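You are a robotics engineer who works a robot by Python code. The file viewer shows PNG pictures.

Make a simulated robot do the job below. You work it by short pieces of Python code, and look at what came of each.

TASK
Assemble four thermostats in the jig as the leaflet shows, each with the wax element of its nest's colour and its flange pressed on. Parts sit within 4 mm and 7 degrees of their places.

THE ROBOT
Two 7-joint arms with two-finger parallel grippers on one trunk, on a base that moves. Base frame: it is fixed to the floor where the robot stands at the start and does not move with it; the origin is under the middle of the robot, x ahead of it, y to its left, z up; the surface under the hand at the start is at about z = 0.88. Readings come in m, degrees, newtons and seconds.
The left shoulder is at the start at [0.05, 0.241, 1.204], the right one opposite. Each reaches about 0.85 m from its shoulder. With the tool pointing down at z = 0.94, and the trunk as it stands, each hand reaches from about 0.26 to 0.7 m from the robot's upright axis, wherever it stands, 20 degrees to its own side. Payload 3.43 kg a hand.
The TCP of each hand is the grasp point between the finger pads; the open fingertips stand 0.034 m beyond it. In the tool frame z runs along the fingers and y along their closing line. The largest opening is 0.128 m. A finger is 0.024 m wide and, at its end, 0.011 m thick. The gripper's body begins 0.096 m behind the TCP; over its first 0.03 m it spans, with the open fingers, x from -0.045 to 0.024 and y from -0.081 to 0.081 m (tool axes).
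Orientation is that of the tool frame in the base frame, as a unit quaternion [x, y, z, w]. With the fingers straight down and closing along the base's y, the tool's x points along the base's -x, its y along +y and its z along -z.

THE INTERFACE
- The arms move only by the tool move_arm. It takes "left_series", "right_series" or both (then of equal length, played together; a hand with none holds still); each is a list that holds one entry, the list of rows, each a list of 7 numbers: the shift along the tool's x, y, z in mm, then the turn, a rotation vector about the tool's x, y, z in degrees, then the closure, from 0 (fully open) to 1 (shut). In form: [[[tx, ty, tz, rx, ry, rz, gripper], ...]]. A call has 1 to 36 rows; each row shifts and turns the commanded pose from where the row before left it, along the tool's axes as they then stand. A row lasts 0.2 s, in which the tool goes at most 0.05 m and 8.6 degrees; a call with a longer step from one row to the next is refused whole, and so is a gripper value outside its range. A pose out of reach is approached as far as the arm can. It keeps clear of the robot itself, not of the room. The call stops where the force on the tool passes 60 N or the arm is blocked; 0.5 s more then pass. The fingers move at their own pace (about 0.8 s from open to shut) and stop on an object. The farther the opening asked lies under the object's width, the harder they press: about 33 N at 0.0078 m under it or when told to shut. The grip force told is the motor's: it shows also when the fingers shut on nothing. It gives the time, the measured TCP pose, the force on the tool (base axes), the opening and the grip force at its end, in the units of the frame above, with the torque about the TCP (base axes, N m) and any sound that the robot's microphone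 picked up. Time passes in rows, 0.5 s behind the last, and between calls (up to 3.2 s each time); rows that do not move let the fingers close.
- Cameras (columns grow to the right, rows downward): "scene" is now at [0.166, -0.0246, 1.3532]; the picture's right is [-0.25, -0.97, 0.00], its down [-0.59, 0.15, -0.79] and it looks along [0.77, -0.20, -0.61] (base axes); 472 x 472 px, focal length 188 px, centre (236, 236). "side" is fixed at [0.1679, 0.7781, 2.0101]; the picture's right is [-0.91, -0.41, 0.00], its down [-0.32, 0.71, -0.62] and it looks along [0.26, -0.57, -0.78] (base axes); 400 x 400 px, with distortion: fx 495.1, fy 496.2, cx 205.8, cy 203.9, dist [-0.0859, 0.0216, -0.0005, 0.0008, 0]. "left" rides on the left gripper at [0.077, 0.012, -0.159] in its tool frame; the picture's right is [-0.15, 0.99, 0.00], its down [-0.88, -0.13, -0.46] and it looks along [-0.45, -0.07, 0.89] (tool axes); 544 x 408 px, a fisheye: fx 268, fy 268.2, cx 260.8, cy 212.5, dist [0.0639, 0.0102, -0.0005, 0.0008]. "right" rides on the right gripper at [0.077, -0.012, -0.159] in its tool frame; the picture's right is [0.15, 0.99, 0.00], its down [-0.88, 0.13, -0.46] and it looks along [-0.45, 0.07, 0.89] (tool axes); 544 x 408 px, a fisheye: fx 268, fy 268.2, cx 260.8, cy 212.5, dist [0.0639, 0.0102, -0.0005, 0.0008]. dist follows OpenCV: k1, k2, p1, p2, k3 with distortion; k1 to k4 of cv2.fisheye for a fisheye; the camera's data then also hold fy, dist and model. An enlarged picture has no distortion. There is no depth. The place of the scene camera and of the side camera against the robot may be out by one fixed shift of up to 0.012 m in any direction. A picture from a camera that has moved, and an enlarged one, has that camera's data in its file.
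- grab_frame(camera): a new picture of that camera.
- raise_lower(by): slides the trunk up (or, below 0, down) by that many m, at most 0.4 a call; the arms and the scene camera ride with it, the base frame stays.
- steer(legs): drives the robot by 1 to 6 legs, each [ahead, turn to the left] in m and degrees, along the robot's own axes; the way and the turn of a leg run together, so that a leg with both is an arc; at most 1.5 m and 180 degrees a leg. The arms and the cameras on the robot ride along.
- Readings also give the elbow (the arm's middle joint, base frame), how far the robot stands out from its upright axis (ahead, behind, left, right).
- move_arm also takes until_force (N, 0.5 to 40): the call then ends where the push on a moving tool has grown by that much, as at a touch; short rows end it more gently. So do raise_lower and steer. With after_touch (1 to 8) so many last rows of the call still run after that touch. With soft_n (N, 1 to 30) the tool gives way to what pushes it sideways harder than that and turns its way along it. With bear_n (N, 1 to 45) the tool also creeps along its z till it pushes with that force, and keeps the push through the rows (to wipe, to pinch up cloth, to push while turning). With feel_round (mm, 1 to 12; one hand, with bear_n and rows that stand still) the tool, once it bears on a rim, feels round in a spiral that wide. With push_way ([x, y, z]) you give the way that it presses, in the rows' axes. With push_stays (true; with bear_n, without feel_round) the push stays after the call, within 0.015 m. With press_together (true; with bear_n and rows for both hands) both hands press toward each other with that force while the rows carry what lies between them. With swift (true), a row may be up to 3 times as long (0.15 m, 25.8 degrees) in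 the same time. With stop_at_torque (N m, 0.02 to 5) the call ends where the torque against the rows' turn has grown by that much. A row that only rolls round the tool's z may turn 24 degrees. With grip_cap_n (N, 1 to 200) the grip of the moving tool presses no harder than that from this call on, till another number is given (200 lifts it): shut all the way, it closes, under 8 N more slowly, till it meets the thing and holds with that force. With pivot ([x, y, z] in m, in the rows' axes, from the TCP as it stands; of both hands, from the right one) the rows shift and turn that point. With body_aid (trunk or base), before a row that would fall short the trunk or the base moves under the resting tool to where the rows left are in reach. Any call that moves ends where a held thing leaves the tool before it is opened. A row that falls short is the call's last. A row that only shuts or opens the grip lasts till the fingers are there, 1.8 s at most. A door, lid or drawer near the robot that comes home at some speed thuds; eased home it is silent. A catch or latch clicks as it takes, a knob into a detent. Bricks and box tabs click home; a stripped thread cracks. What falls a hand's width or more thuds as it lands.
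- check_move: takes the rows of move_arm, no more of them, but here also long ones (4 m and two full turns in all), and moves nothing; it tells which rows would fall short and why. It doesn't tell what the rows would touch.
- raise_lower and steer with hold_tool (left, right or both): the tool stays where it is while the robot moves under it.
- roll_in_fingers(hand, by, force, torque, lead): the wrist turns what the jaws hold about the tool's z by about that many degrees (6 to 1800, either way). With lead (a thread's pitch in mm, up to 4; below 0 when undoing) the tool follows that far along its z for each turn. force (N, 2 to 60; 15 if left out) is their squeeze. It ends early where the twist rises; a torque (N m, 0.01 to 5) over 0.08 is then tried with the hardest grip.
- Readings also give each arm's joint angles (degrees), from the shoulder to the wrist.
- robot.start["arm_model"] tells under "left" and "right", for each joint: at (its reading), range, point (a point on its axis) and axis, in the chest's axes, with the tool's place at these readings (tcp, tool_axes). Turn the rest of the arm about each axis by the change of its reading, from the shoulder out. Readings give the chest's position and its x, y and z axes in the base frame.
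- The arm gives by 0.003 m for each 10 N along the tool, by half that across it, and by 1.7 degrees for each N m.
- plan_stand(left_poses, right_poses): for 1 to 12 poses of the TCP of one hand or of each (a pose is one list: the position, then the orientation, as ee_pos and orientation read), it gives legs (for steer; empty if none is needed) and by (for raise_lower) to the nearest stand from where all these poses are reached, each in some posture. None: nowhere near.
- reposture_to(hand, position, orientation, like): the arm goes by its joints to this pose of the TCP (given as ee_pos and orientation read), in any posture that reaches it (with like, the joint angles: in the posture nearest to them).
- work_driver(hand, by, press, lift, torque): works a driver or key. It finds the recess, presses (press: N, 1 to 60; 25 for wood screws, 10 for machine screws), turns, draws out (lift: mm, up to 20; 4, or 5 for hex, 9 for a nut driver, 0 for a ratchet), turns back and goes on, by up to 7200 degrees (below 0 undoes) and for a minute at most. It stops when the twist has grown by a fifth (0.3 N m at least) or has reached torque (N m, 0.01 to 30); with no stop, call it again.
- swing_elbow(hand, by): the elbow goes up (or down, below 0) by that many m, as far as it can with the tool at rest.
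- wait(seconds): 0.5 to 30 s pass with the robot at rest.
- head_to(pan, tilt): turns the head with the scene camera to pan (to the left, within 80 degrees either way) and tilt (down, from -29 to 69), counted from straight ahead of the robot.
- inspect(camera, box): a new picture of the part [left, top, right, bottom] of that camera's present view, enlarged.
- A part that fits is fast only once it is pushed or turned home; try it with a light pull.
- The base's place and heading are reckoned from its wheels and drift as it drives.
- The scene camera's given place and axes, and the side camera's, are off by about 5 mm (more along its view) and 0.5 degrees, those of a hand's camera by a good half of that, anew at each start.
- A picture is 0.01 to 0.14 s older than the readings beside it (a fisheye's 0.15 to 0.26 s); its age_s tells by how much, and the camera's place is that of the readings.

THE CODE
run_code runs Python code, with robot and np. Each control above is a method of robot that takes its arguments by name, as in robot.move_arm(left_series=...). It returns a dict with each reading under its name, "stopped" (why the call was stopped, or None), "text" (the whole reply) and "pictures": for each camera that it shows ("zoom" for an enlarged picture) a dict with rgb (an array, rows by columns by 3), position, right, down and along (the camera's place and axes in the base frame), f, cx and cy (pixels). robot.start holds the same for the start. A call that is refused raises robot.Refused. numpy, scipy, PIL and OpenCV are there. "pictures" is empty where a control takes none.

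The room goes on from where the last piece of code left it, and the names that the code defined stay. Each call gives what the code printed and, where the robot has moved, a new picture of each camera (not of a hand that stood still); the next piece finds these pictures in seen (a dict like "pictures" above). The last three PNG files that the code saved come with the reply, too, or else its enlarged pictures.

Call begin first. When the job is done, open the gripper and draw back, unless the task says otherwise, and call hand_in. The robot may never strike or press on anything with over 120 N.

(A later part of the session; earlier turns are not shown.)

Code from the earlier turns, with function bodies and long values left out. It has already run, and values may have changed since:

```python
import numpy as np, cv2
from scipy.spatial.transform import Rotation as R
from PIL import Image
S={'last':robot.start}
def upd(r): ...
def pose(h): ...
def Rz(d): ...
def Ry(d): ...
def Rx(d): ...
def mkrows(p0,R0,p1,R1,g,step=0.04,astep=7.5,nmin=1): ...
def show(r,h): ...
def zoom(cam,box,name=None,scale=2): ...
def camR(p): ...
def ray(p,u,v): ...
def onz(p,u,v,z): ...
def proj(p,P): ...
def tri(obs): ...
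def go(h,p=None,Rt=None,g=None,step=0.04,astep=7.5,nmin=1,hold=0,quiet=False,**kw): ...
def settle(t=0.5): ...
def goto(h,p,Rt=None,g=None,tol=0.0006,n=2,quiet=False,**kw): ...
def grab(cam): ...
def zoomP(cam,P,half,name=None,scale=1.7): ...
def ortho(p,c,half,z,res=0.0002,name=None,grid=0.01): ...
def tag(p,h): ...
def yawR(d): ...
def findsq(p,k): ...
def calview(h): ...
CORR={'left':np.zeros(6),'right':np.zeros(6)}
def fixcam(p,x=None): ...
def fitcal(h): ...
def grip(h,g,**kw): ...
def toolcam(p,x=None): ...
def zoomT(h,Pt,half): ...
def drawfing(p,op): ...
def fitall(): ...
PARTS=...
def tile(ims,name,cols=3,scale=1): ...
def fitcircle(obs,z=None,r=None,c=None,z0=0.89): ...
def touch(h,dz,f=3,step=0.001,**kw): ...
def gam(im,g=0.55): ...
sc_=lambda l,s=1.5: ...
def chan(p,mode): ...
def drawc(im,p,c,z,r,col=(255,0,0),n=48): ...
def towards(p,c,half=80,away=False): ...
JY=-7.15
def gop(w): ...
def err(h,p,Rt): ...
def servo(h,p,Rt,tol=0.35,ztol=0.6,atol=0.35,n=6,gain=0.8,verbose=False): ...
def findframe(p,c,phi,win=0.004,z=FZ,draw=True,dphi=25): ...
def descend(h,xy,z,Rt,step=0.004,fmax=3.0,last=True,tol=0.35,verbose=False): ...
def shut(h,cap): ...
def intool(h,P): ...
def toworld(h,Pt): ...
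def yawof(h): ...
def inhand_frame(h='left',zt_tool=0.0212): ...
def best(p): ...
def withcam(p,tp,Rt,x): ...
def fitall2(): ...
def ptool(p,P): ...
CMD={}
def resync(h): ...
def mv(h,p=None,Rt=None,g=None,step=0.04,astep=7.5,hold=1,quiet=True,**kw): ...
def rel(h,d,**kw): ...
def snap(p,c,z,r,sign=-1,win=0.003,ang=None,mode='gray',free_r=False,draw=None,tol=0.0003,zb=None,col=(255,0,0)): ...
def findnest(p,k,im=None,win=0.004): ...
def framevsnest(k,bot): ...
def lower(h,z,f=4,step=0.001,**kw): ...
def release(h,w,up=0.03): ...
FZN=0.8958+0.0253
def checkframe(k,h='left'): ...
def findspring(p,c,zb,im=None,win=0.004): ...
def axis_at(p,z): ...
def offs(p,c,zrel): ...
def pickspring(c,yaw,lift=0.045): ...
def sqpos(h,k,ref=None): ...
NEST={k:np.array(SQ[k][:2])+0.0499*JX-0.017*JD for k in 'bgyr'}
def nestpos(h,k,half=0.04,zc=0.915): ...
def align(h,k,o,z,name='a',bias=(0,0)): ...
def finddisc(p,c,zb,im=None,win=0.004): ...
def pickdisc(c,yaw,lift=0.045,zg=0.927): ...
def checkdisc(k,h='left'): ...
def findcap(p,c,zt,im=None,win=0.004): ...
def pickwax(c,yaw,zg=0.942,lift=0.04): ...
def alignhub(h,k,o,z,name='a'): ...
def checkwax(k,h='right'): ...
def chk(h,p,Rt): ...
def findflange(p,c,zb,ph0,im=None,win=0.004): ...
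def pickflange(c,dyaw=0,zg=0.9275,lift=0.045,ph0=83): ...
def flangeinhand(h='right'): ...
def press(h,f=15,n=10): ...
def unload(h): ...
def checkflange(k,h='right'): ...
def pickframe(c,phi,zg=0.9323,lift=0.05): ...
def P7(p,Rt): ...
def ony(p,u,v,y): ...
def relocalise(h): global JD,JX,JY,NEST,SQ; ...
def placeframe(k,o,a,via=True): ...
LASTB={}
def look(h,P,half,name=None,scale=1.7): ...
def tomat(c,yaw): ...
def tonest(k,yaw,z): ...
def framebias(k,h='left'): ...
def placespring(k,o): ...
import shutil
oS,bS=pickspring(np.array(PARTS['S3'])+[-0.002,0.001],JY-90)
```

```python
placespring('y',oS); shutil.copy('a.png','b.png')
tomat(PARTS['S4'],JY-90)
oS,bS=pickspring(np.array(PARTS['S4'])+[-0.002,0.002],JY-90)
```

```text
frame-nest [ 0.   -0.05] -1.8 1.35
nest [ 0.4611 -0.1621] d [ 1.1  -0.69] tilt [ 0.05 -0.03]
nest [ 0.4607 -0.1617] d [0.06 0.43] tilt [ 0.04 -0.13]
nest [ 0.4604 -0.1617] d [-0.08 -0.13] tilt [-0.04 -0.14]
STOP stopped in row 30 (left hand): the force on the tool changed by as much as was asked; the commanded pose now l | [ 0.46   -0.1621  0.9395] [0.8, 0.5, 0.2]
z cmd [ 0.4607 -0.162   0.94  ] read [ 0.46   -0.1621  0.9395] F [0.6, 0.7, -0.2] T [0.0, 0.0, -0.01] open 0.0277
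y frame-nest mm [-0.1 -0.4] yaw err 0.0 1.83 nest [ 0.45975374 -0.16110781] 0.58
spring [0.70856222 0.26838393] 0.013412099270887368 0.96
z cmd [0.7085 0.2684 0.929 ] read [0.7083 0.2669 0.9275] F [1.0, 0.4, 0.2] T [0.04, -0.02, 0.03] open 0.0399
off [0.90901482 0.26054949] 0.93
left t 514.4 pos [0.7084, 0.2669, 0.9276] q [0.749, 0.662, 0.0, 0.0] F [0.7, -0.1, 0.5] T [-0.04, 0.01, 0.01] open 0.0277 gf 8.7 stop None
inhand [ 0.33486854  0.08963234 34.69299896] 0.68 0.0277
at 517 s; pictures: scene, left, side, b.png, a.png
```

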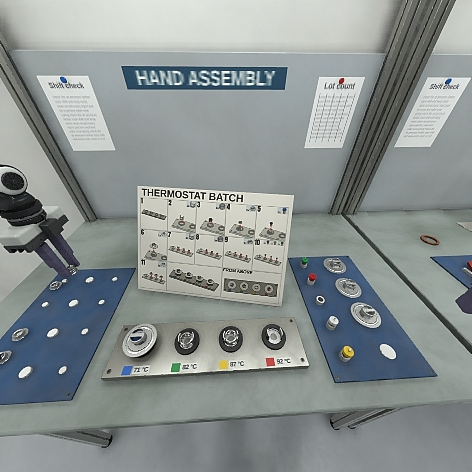

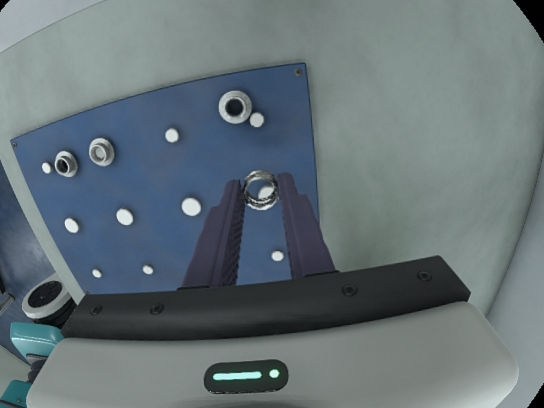

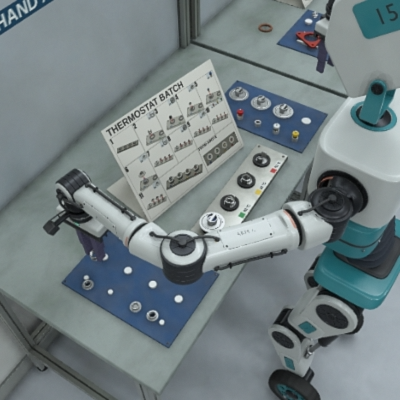

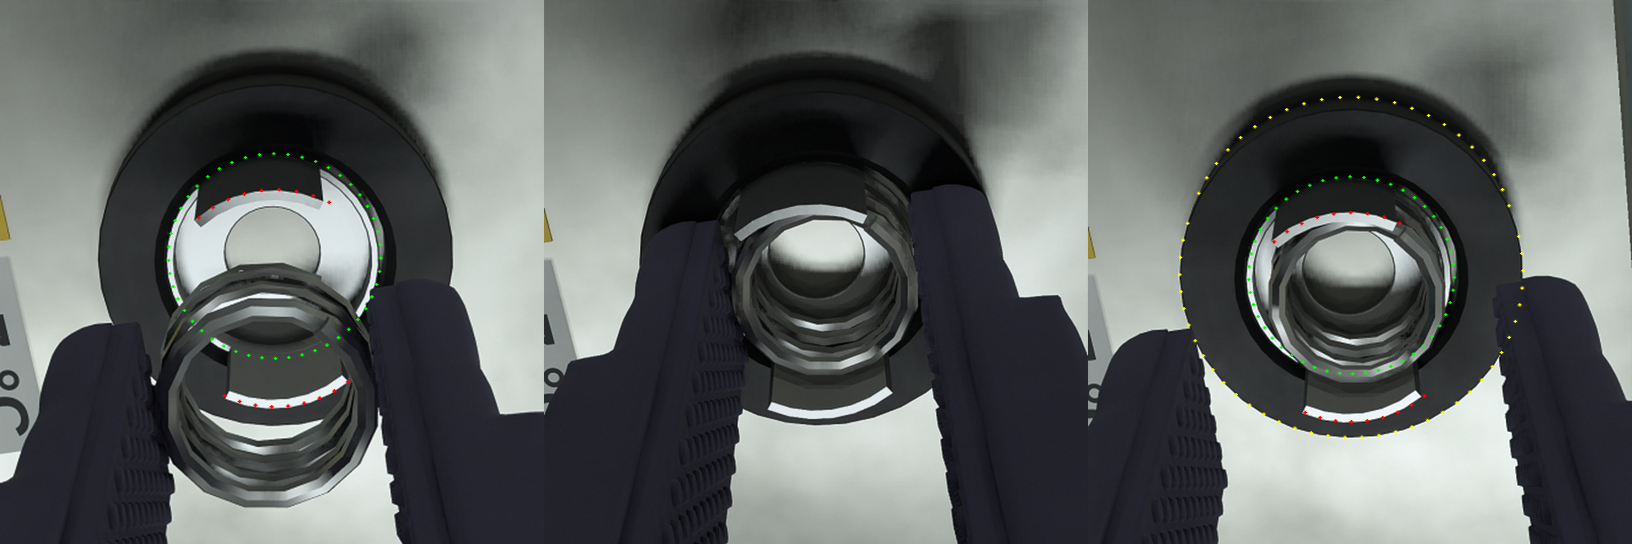

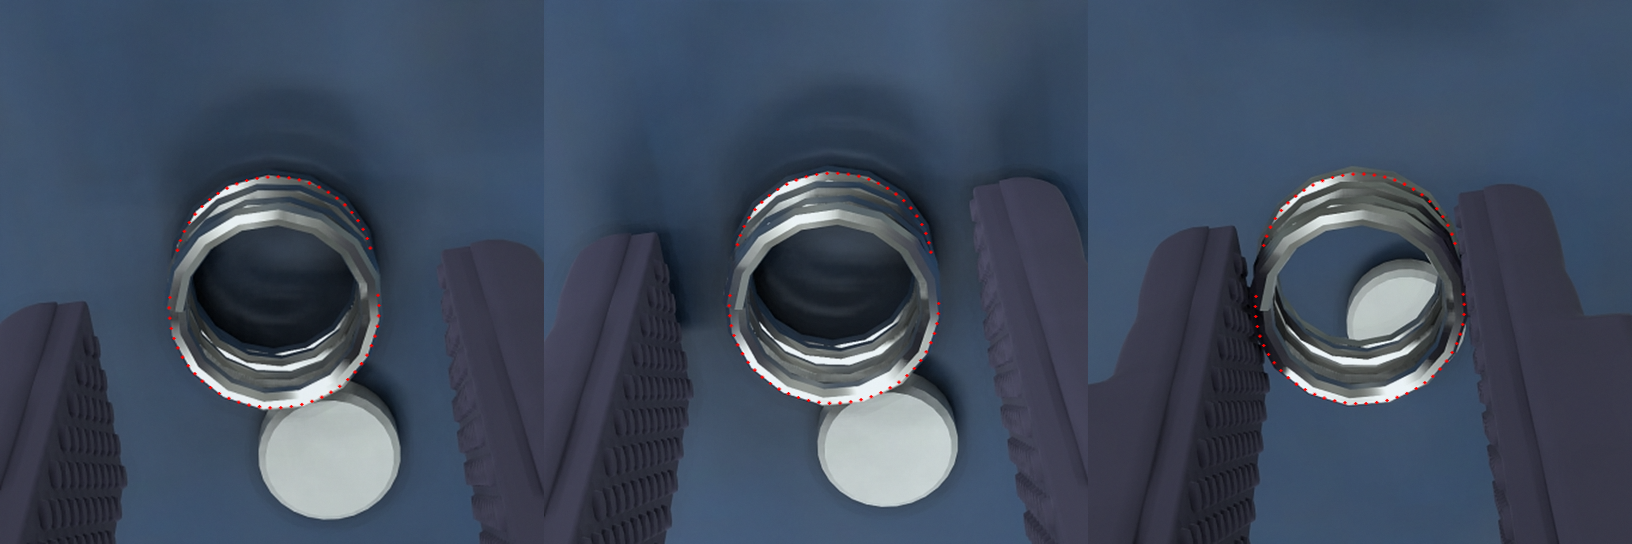

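```python
placespring('r',oS); shutil.copy('a.png','b.png')
tomat(PARTS['D2'],-20)
oD=pickdisc(np.array(PARTS['D2'])+[0.0,0.0],-20)
```

```text
frame-nest [-0.25 -0.2 ] 0.2 1.4
nest [ 0.4486 -0.2614] d [ 0.8  -1.09] tilt [ 0.04 -0.11]
nest [ 0.4484 -0.2612] d [-0.31  0.27] tilt [ 0.08 -0.05]
nest [ 0.4479 -0.2613] d [-0.42 -0.08] tilt [ 0.03 -0.06]
STOP stopped in row 31 (left hand): the force on the tool changed by as much as was asked; the commanded pose now l | [ 0.4472 -0.2626  0.9405] [0.2, -0.9, 1.0]
z cmd [ 0.447  -0.2623  0.9396] read [ 0.4472 -0.2626  0.9405] F [-0.3, 0.2, -0.1] T [0.01, -0.02, 0.02] open 0.0277
r frame-nest mm [ 0.25 -0.55] yaw err 0.0 1.99 nest [ 0.44796586 -0.26134354] 0.6
disc [0.50933032 0.33823404] 1.0 1.0
off [-0.25124646 -0.24529671] 1.0 0.98
z cmd [0.5095 0.3382 0.927 ] read [0.5095 0.3377 0.9277] F [0.0, -0.7, -0.7] T [0.01, 0.02, 0.01] open 0.0341
off [0.34208622 0.77701584] 1.0 0.96
left t 551.6 pos [0.5095, 0.3377, 0.9278] q [0.174, 0.985, 0.001, -0.001] F [0.0, -0.4, -0.2] T [0.03, -0.01, 0.0] open 0.0193 gf 8.3 stop None
inhand [-0.12119713 -0.03416585 36.99990599] [ 0.1788571  0.0448116 29.0008251] 0.52 0.87 0.0193
at 554 s; pictures: scene, left, side, b.png, a.png
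```

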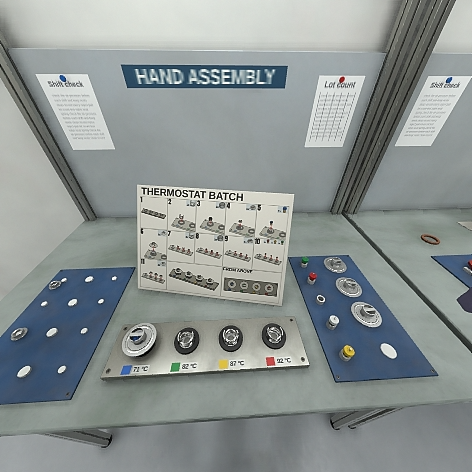

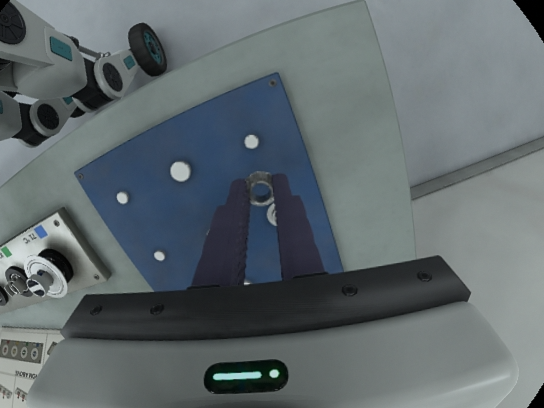

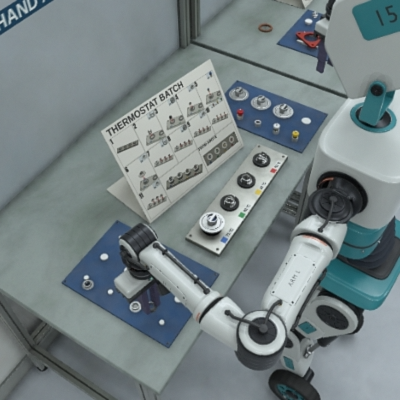

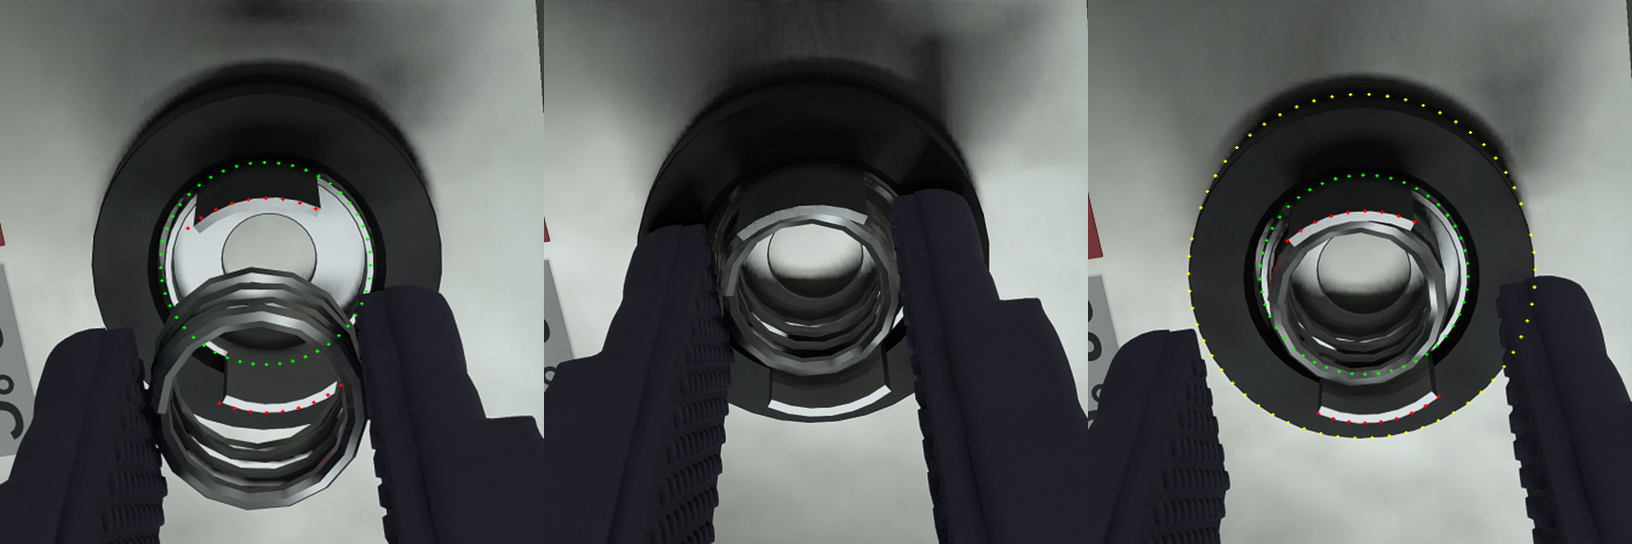

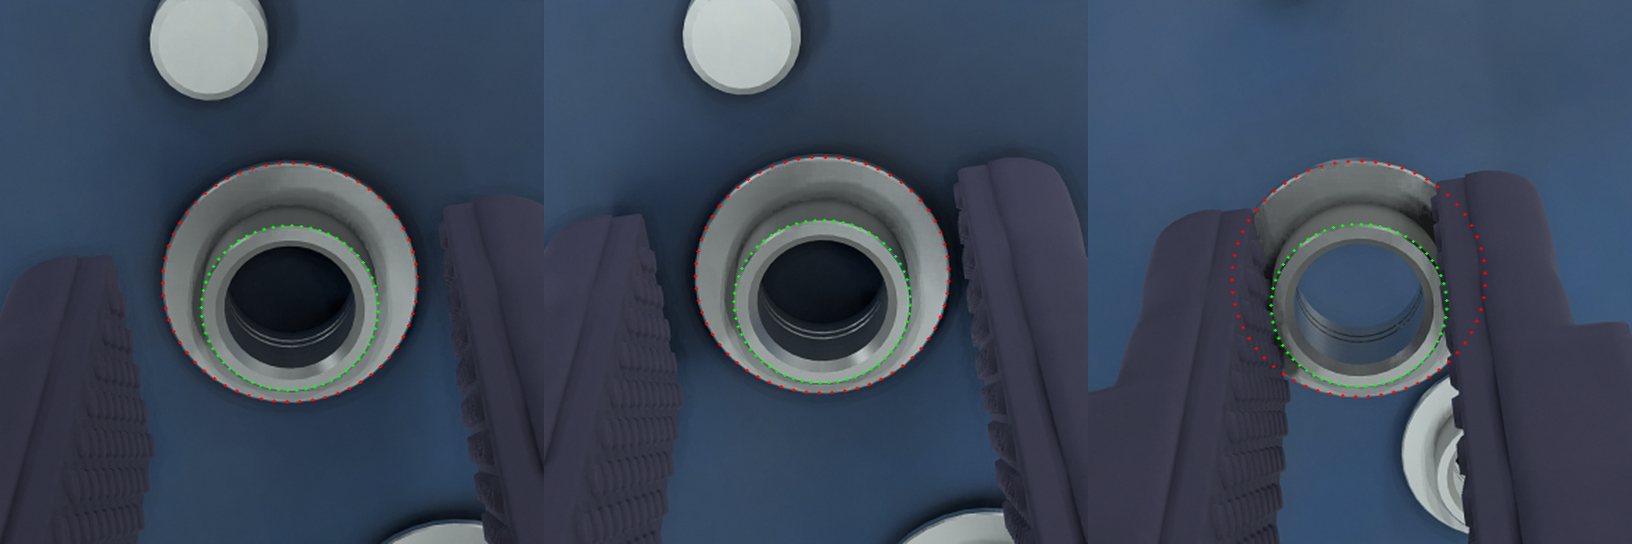

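```python
def stackbias(k,h='left'):
    settle(); p,nc=nestpos(h,k,0.03,0.912); c,ph,s,im=findframe(p,nc,JY+90,z=FZN,win=0.0015,dphi=12)
    cs,rs,is_=snap(p,c,0.9132,0.0133,-1,win=0.0014,ang=np.r_[np.arange(-60,40,3.),np.arange(126,226,3.),np.arange(226,300,3.)],draw=im,col=(0,255,255),tol=0.0005)
    print('frame-nest',((c-nc)*1000).round(2),round(ph-JY-90,1),s,'spring-nest',((cs-nc)*1000).round(2),is_)
    bf=c-nc if s>0.7 and np.linalg.norm(c-nc)<0.0012 else np.zeros(2)
    bs=cs-nc if is_>0.4 and np.linalg.norm(cs-nc-bf)<0.0016 else bf
    return 0.55*bf+0.45*bs,im
def placedisc(k,o):
    h='left'; tonest(k,JY-90,1.012)
    b,im0=stackbias(k)
    mv(h,[*NEST[k],0.98],step=0.02)
    ims=align(h,k,o,[0.970,0.966,0.9635],bias=b)
    r=lower(h,0.948,2.5)
    p=look(h,[*NEST[k],0.915],0.035); tile([im0,p['rgb']],'a',2)
    assert r['stopped'] and CMD[h][0][2]<0.9538
    release(h,0.032,0.03); im=checkdisc(k); tile([im0,p['rgb'],im],'a',3)
placedisc('g',np.array([0,0,0.037]))
```

```text
frame-nest [ 0.85 -0.15] 3.0 1.11 spring-nest [0.1  0.35] 0.78
nest [ 0.4727 -0.063 ] d [ 0.72 -0.41] tilt [-0.  -0.1]
nest [ 0.4719 -0.0622] d [-0.51  0.82] tilt [-0.13 -0.14]
nest [ 0.4717 -0.0629] d [-0.16 -0.4 ] tilt [-0.05 -0.2 ]
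STOP stopped in row 13 (left hand): the force on the tool changed by as much as was asked; the commanded pose now l | [ 0.4721 -0.0615  0.9537] [-0.8, 0.0, 0.2]
z cmd [ 0.4722 -0.0621  0.9532] read [ 0.4721 -0.0616  0.9537] F [0.2, 1.1, -0.2] T [0.01, 0.0, 0.0] open 0.0193
g frame [0.05 0.  ] yaw err -0.2 1.83 hub [ 0.24 -0.51] 0.62
at 572 s; pictures: scene, left, side, a.png
```

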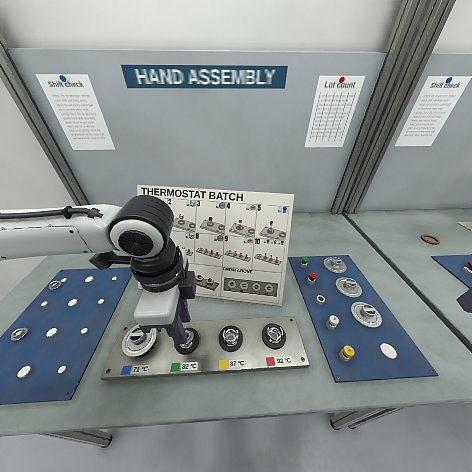

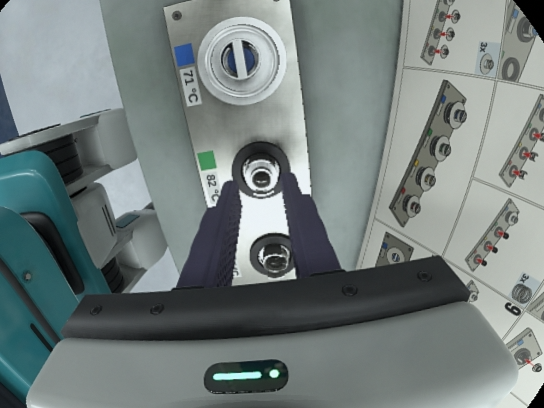

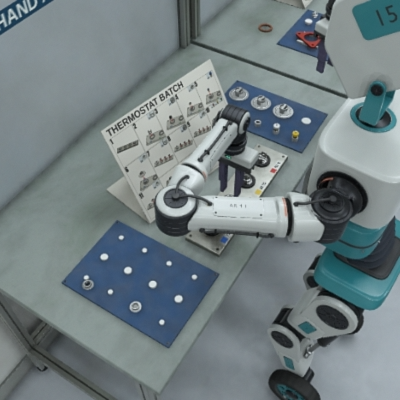

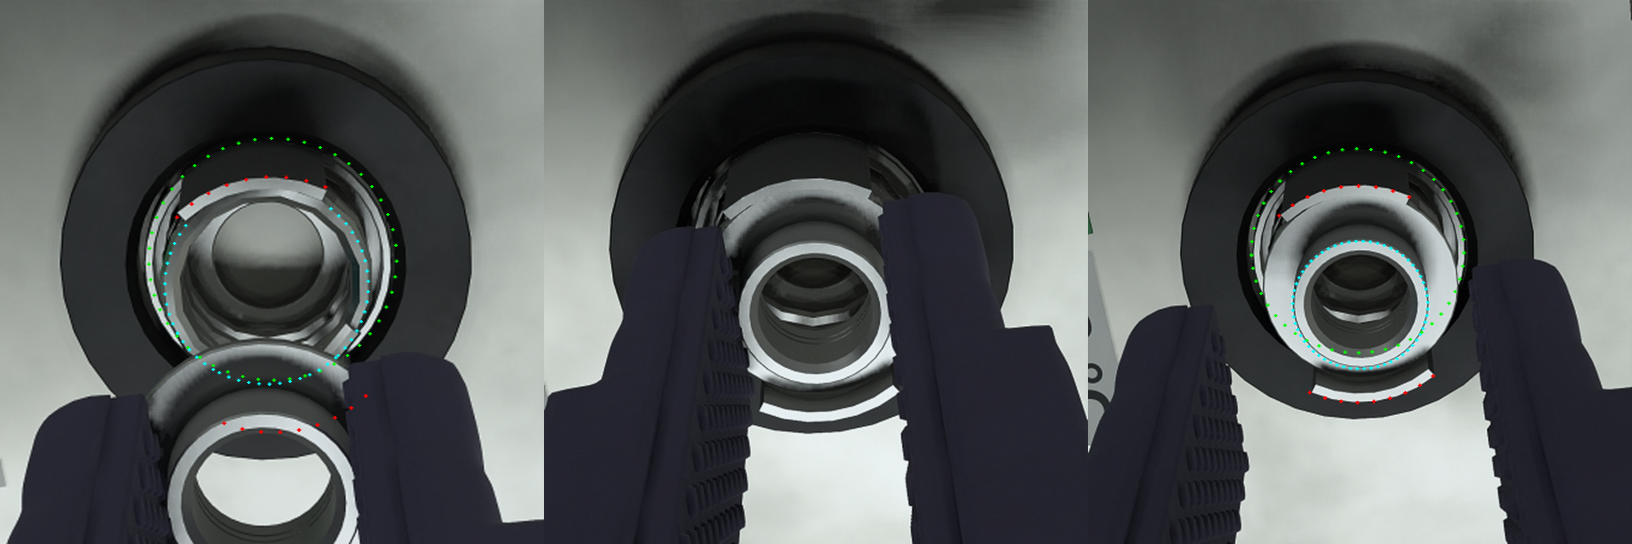

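```python
FB={'g':np.array([0.0001,-0.0002]),'y':np.array([-0.0003,-0.0003]),'r':np.array([0.0001,-0.0005])}
def stackbias(k,h='left'):
    settle(); p,nc=nestpos(h,k,0.03,0.912); im=p['rgb'].copy(); bf=FB[k]
    cs,rs,is_=snap(p,nc+bf,0.9132,0.0133,-1,win=0.0014,ang=np.r_[np.arange(-60,40,3.),np.arange(126,226,3.),np.arange(226,300,3.)],draw=im,col=(0,255,255),tol=0.0005)
    print('spring-nest',((cs-nc)*1000).round(2),is_)
    bs=cs-nc if is_>0.4 and np.linalg.norm(cs-nc-bf)<0.0018 else bf
    return 0.5*bf+0.5*bs,im
tomat(PARTS['D3'],-60)
oD=pickdisc(np.array(PARTS['D3'])+[-0.001,0.0],-60); shutil.copy('a.png','b.png')
assert np.hypot(*oD[:2])<0.0012 and 0.018<S['last']['left_opening']<0.021
placedisc('y',oD)
```

```text
disc [0.56027302 0.33548127] 1.0 0.94
off [-0.589499   -0.49453235] 1.0 0.91
z cmd [0.5599 0.3347 0.927 ] read [0.5622 0.3359 0.9255] F [1.4, -0.3, 0.7] T [0.01, -0.04, 0.01] open 0.0339
off [-0.45971884  0.34800565] 1.0 0.87
left t 583.6 pos [0.5622, 0.3359, 0.9256] q [0.502, 0.865, 0.002, 0.0] F [-0.1, -0.7, -1.0] T [-0.03, -0.01, 0.01] open 0.0186 gf 8.1 stop None
inhand [ 0.43647553 -0.09012534 37.00096474] [ 0.57580959 -0.3067057  29.00055353] 0.52 0.77 0.0186
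spring-nest [ 0.72 -0.25] 0.76
nest [ 0.4598 -0.1612] d [ 0.03 -0.19] tilt [-0.02 -0.22]
nest [ 0.4593 -0.1612] d [-0.94  0.17] tilt [ 0.   -0.18]
nest [ 0.4595 -0.1616] d [ 0.14 -0.03] tilt [-0.04 -0.21]
STOP stopped in row 13 (left hand): the force on the tool changed by as much as was asked; the commanded pose now l | [ 0.461  -0.1624  0.9531] [0.0, 0.0, 0.0]
z cmd [ 0.4606 -0.1617  0.9524] read [ 0.461  -0.1624  0.9531] F [0.5, 0.7, 0.5] T [-0.02, 0.01, 0.04] open 0.0186
y frame [-0.1 -0.1] yaw err 0.0 1.71 hub [-0.12  0.08] 0.95
at 603 s; pictures: scene, left, side, b.png, a.png
```

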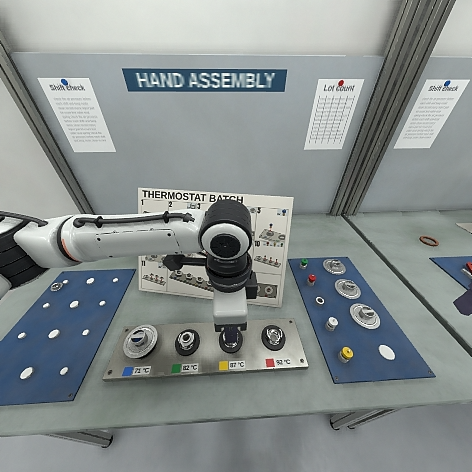

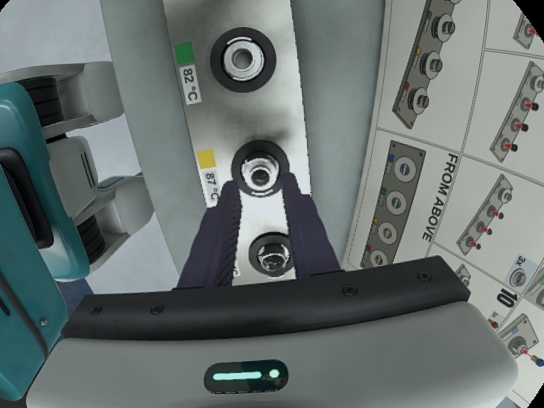

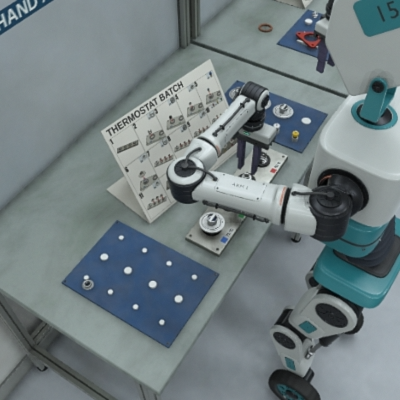

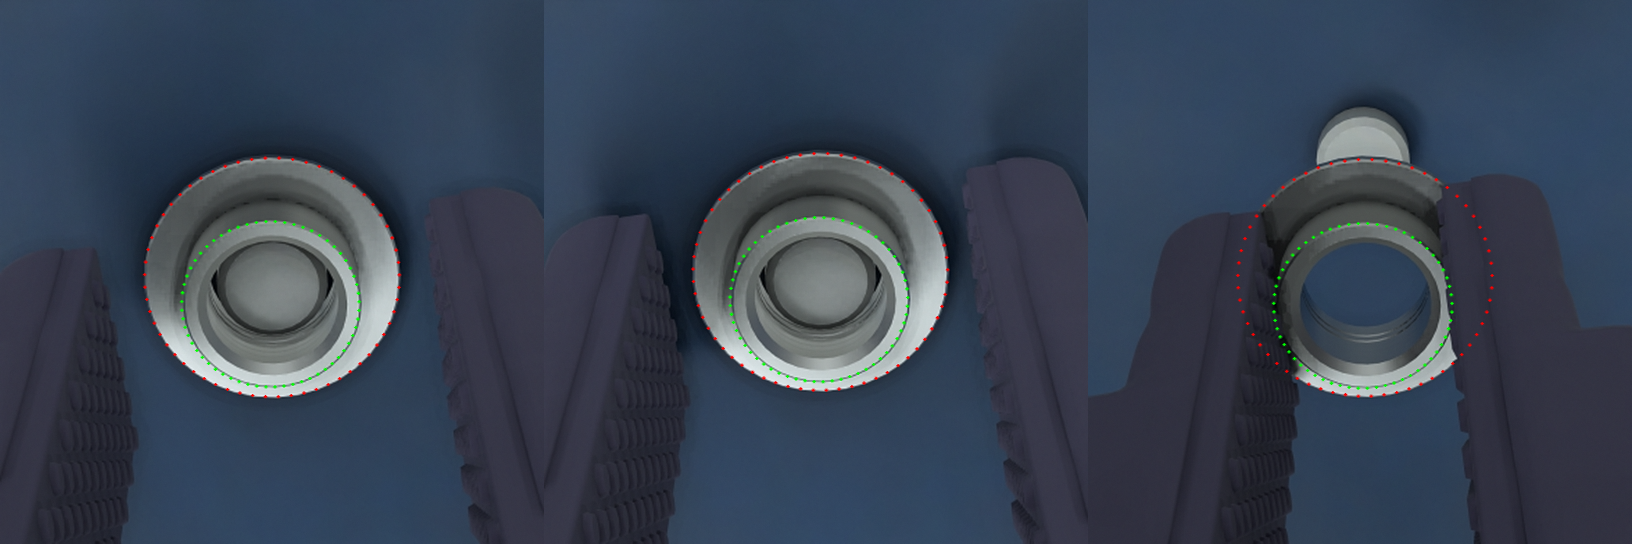

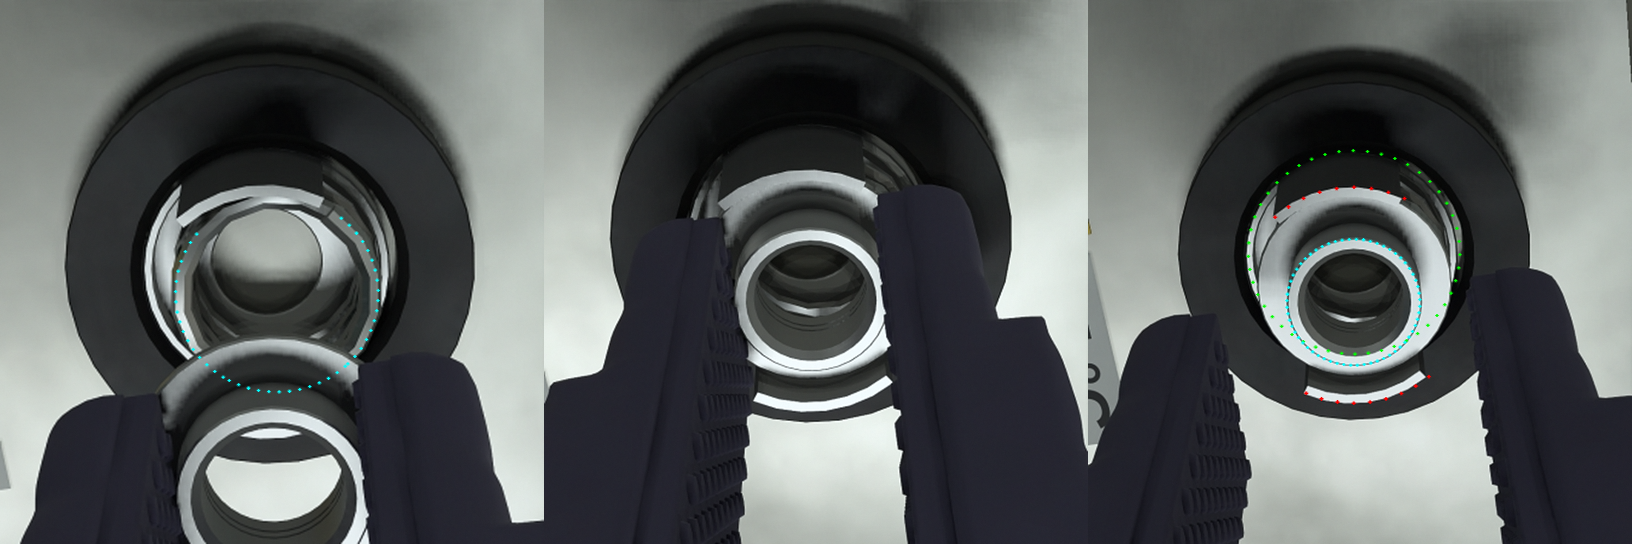

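```python
tomat(PARTS['D4'],-48)
oD=pickdisc(np.array(PARTS['D4'])+[-0.002,0.001],-48); shutil.copy('a.png','b.png')
assert np.hypot(*oD[:2])<0.0012 and 0.018<S['last']['left_opening']<0.021
placedisc('r',oD)
```

```text
disc [0.7031469  0.33308156] 1.0 0.95
off [ 0.26578528 -0.03283778] 1.0 0.97
z cmd [0.7035 0.3329 0.927 ] read [0.7029 0.3312 0.9291] F [0.3, 0.3, -0.2] T [0.0, 0.0, -0.03] open 0.0339
off [-0.02680494 -0.17890443] 1.0 0.94
left t 615.6 pos [0.7029, 0.3313, 0.9291] q [0.407, 0.914, 0.0, 0.0] F [0.3, -0.5, -0.4] T [0.0, 0.01, 0.01] open 0.0178 gf 9.6 stop None
inhand [ 0.43267356  0.09165963 36.99997158] [ 0.74877808 -0.11693594 28.99945338] 0.49 0.68 0.0178
Traceback (most recent call last):
  File "code70", line 4, in <module>
    assert np.hypot(*oD[:2])<0.0012 and 0.018<S['last']['left_opening']<0.021
           ^^^^^^^^^^^^^^^^^^^^^^^^^^^^^^^^^^^^^^^^^^^^^^^^^^^^^^^^^^^^^^^^^^
AssertionError
at 618 s; pictures: scene, left, side, a.png, b.png
```

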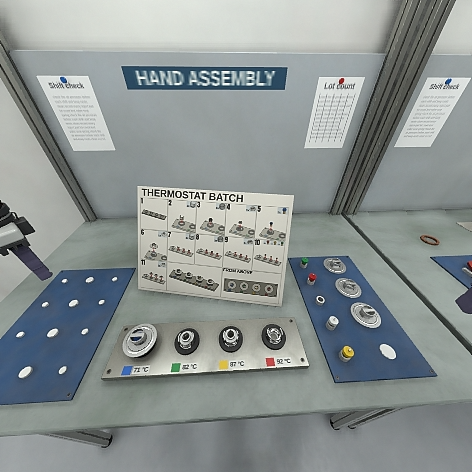

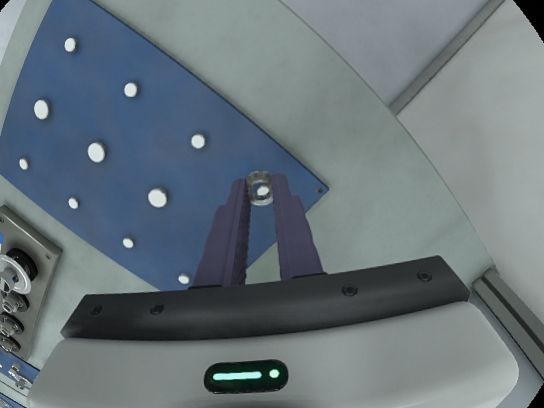

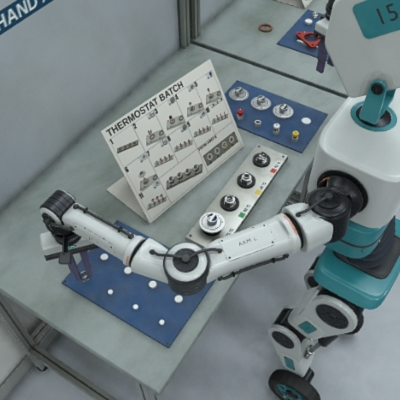

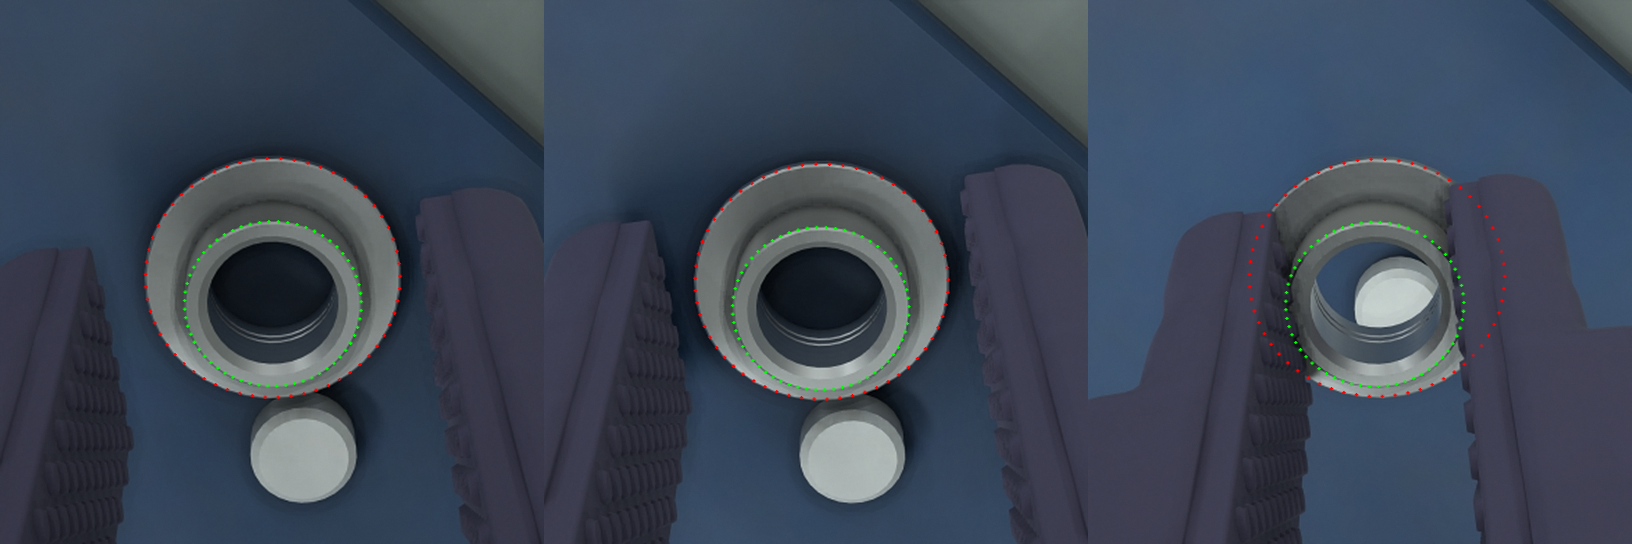

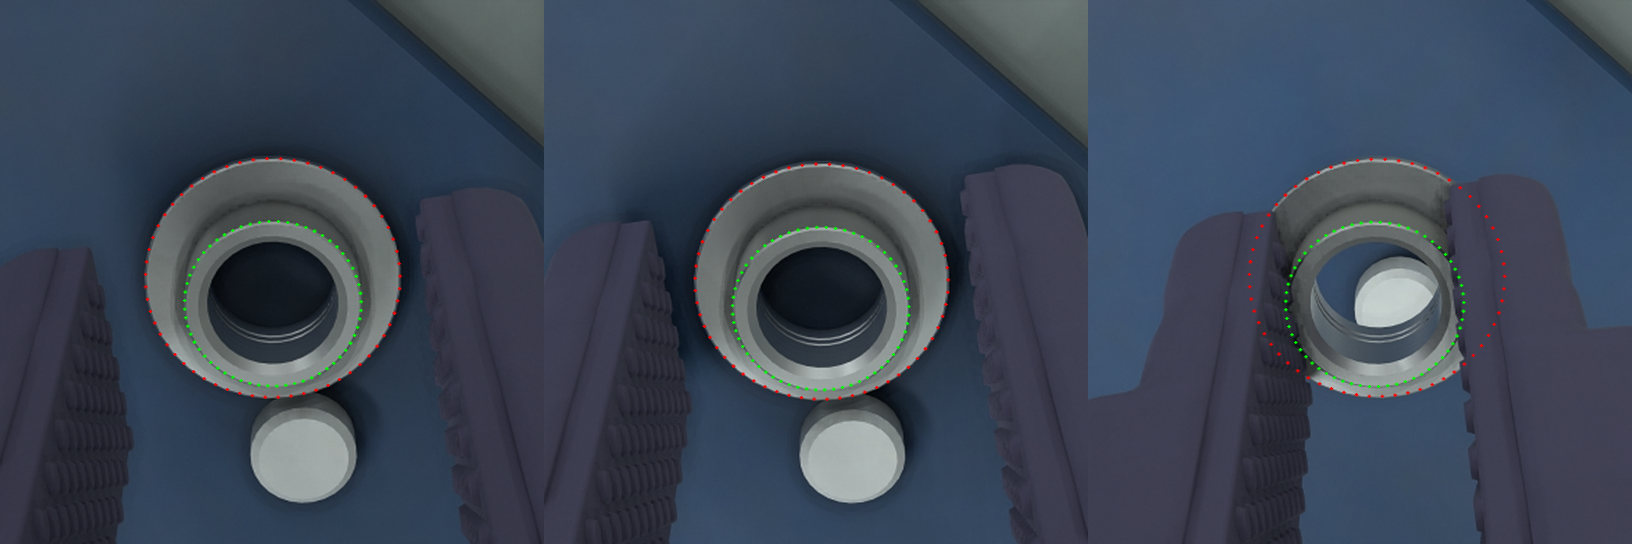

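```python
def placedisc(k,o):
    h='left'; tonest(k,JY-90,1.012)
    b,im0=stackbias(k)
    mv(h,[*NEST[k],0.98],step=0.02)
    ims=align(h,k,o,[0.970,0.966,0.9635],bias=b)
    r=lower(h,0.948,2.5)
    p=look(h,[*NEST[k],0.915],0.035); tile([im0,p['rgb']],'a',2)
    assert r['stopped'] and CMD[h][0][2]<0.9545
    release(h,0.032,0.03); im=checkdisc(k); tile([im0,p['rgb'],im],'a',3)
placedisc('r',oD)
mv('left',np.r_[CMD['left'][0][:2],1.02]); mv('left',[0.50,0.22,1.04],yawR(-70))
zs=[zoomP('scene',[*NEST[k],0.915],0.04)['rgb'] for k in 'gyr']; tile(zs,'b',3)
```

```text
spring-nest [-0.71 -0.17] 0.69
nest [ 0.4494 -0.2608] d [ 1.39 -0.63] tilt [-0.07 -0.24]
nest [ 0.4491 -0.2612] d [-0.01 -0.36] tilt [ 0.   -0.24]
nest [ 0.4482 -0.2614] d [-0.89 -0.25] tilt [-0.07 -0.2 ]
STOP stopped in row 13 (left hand): the force on the tool changed by as much as was asked; the commanded pose now l | [ 0.447  -0.2614  0.9535] [0.0, -0.2, -0.2]
z cmd [ 0.4472 -0.2615  0.9534] read [ 0.4469 -0.2614  0.9535] F [-0.5, 0.2, -0.8] T [0.0, 0.0, -0.04] open 0.0178
r frame [ 0.  -0.3] yaw err -0.8 1.94 hub [-0.73 -1.2 ] 0.66
at 640 s; pictures: scene, left, side, a.png, b.png
```

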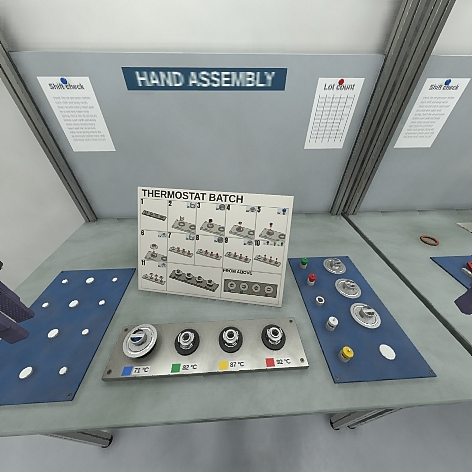

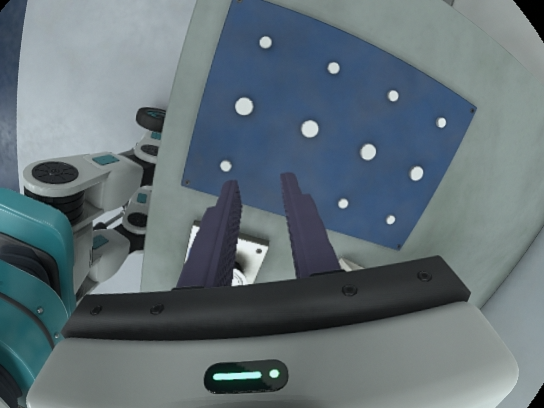

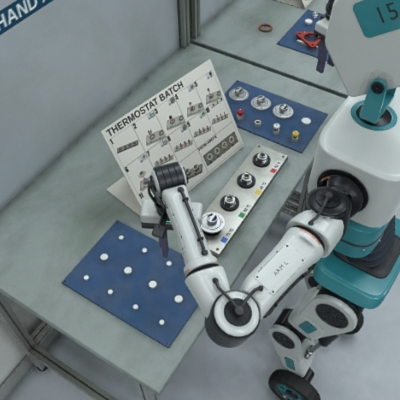

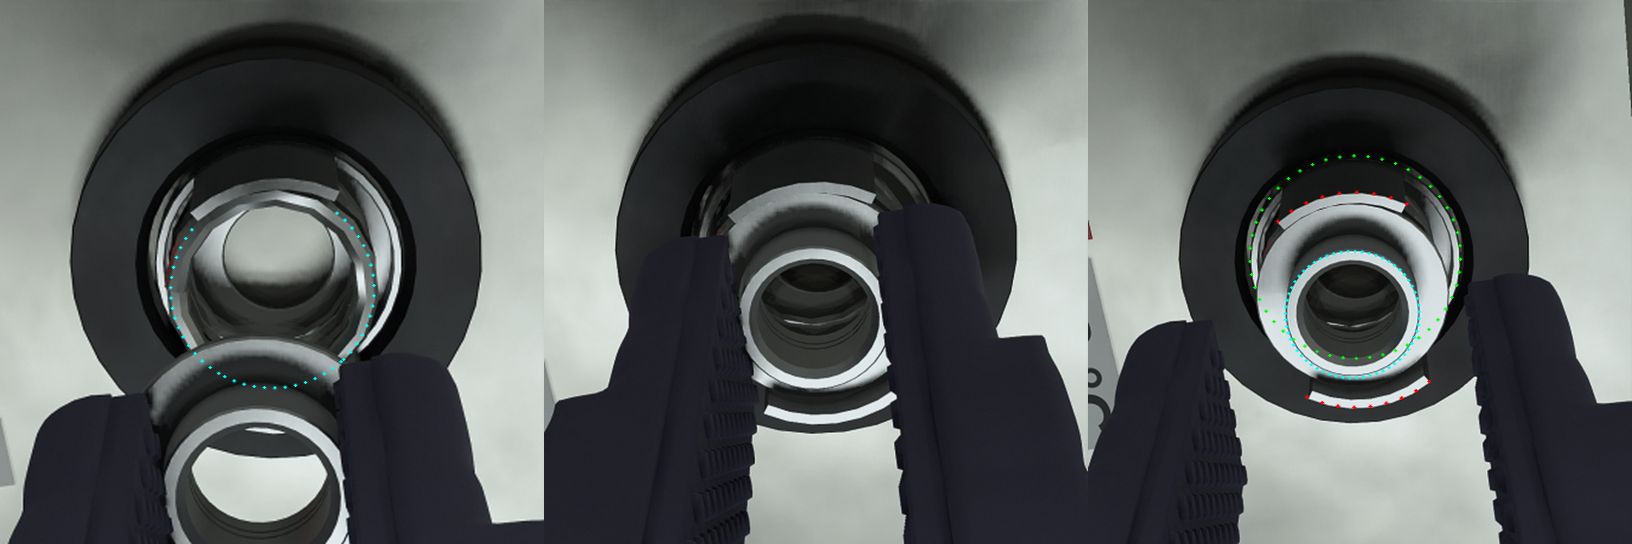

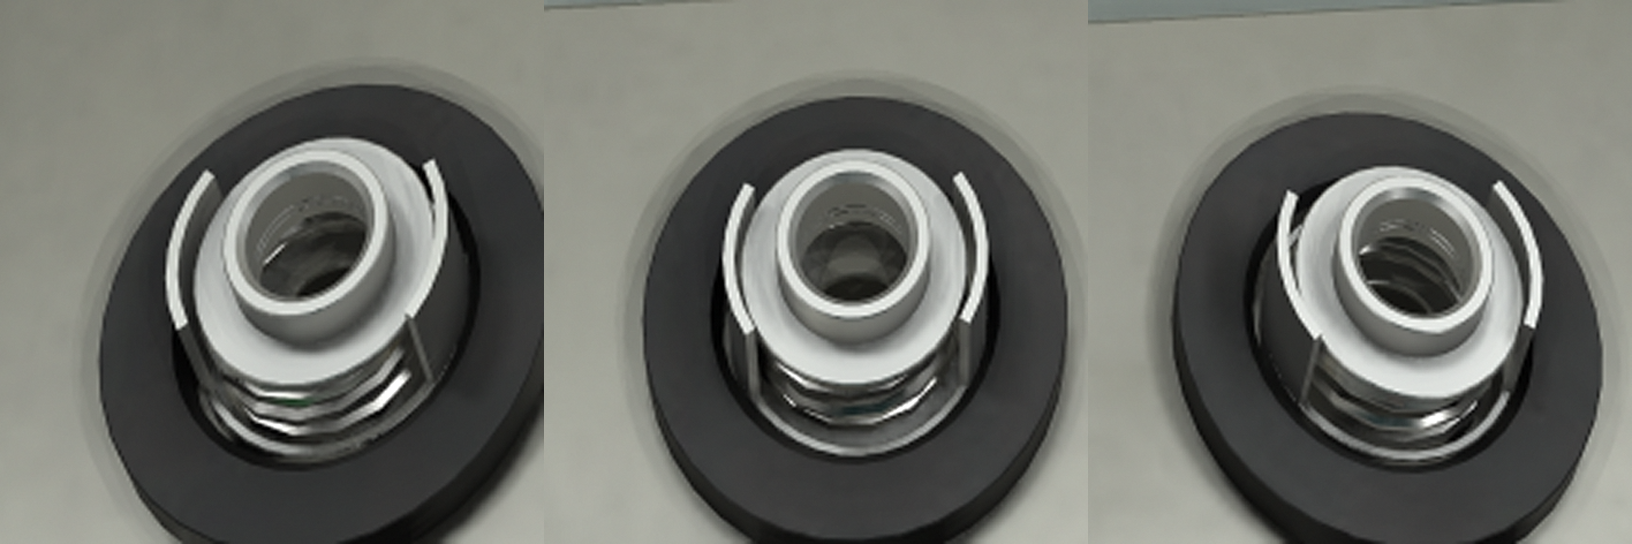

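```python
resync('right')
mv('right',[0.44,-0.50,1.08],yawR(-15)); settle()
pr=tag(grab('right'),'right'); pr=withcam(pr,*best(pr),CORR['right']); sc=grab('scene')
Image.fromarray(np.hstack([cv2.resize(pr['rgb'],None,fx=2,fy=2,interpolation=cv2.INTER_CUBIC),cv2.resize(sc['rgb'][100:372,200:472],None,fx=3,fy=3,interpolation=cv2.INTER_CUBIC)])).save('a.png')
print(S['last']['right_joint angles'])
```

```text
[89.1, 64.0, -68.0, 110.4, -82.7, 110.0, -127.9]
at 642 s; pictures: scene, right, side, a.png
```

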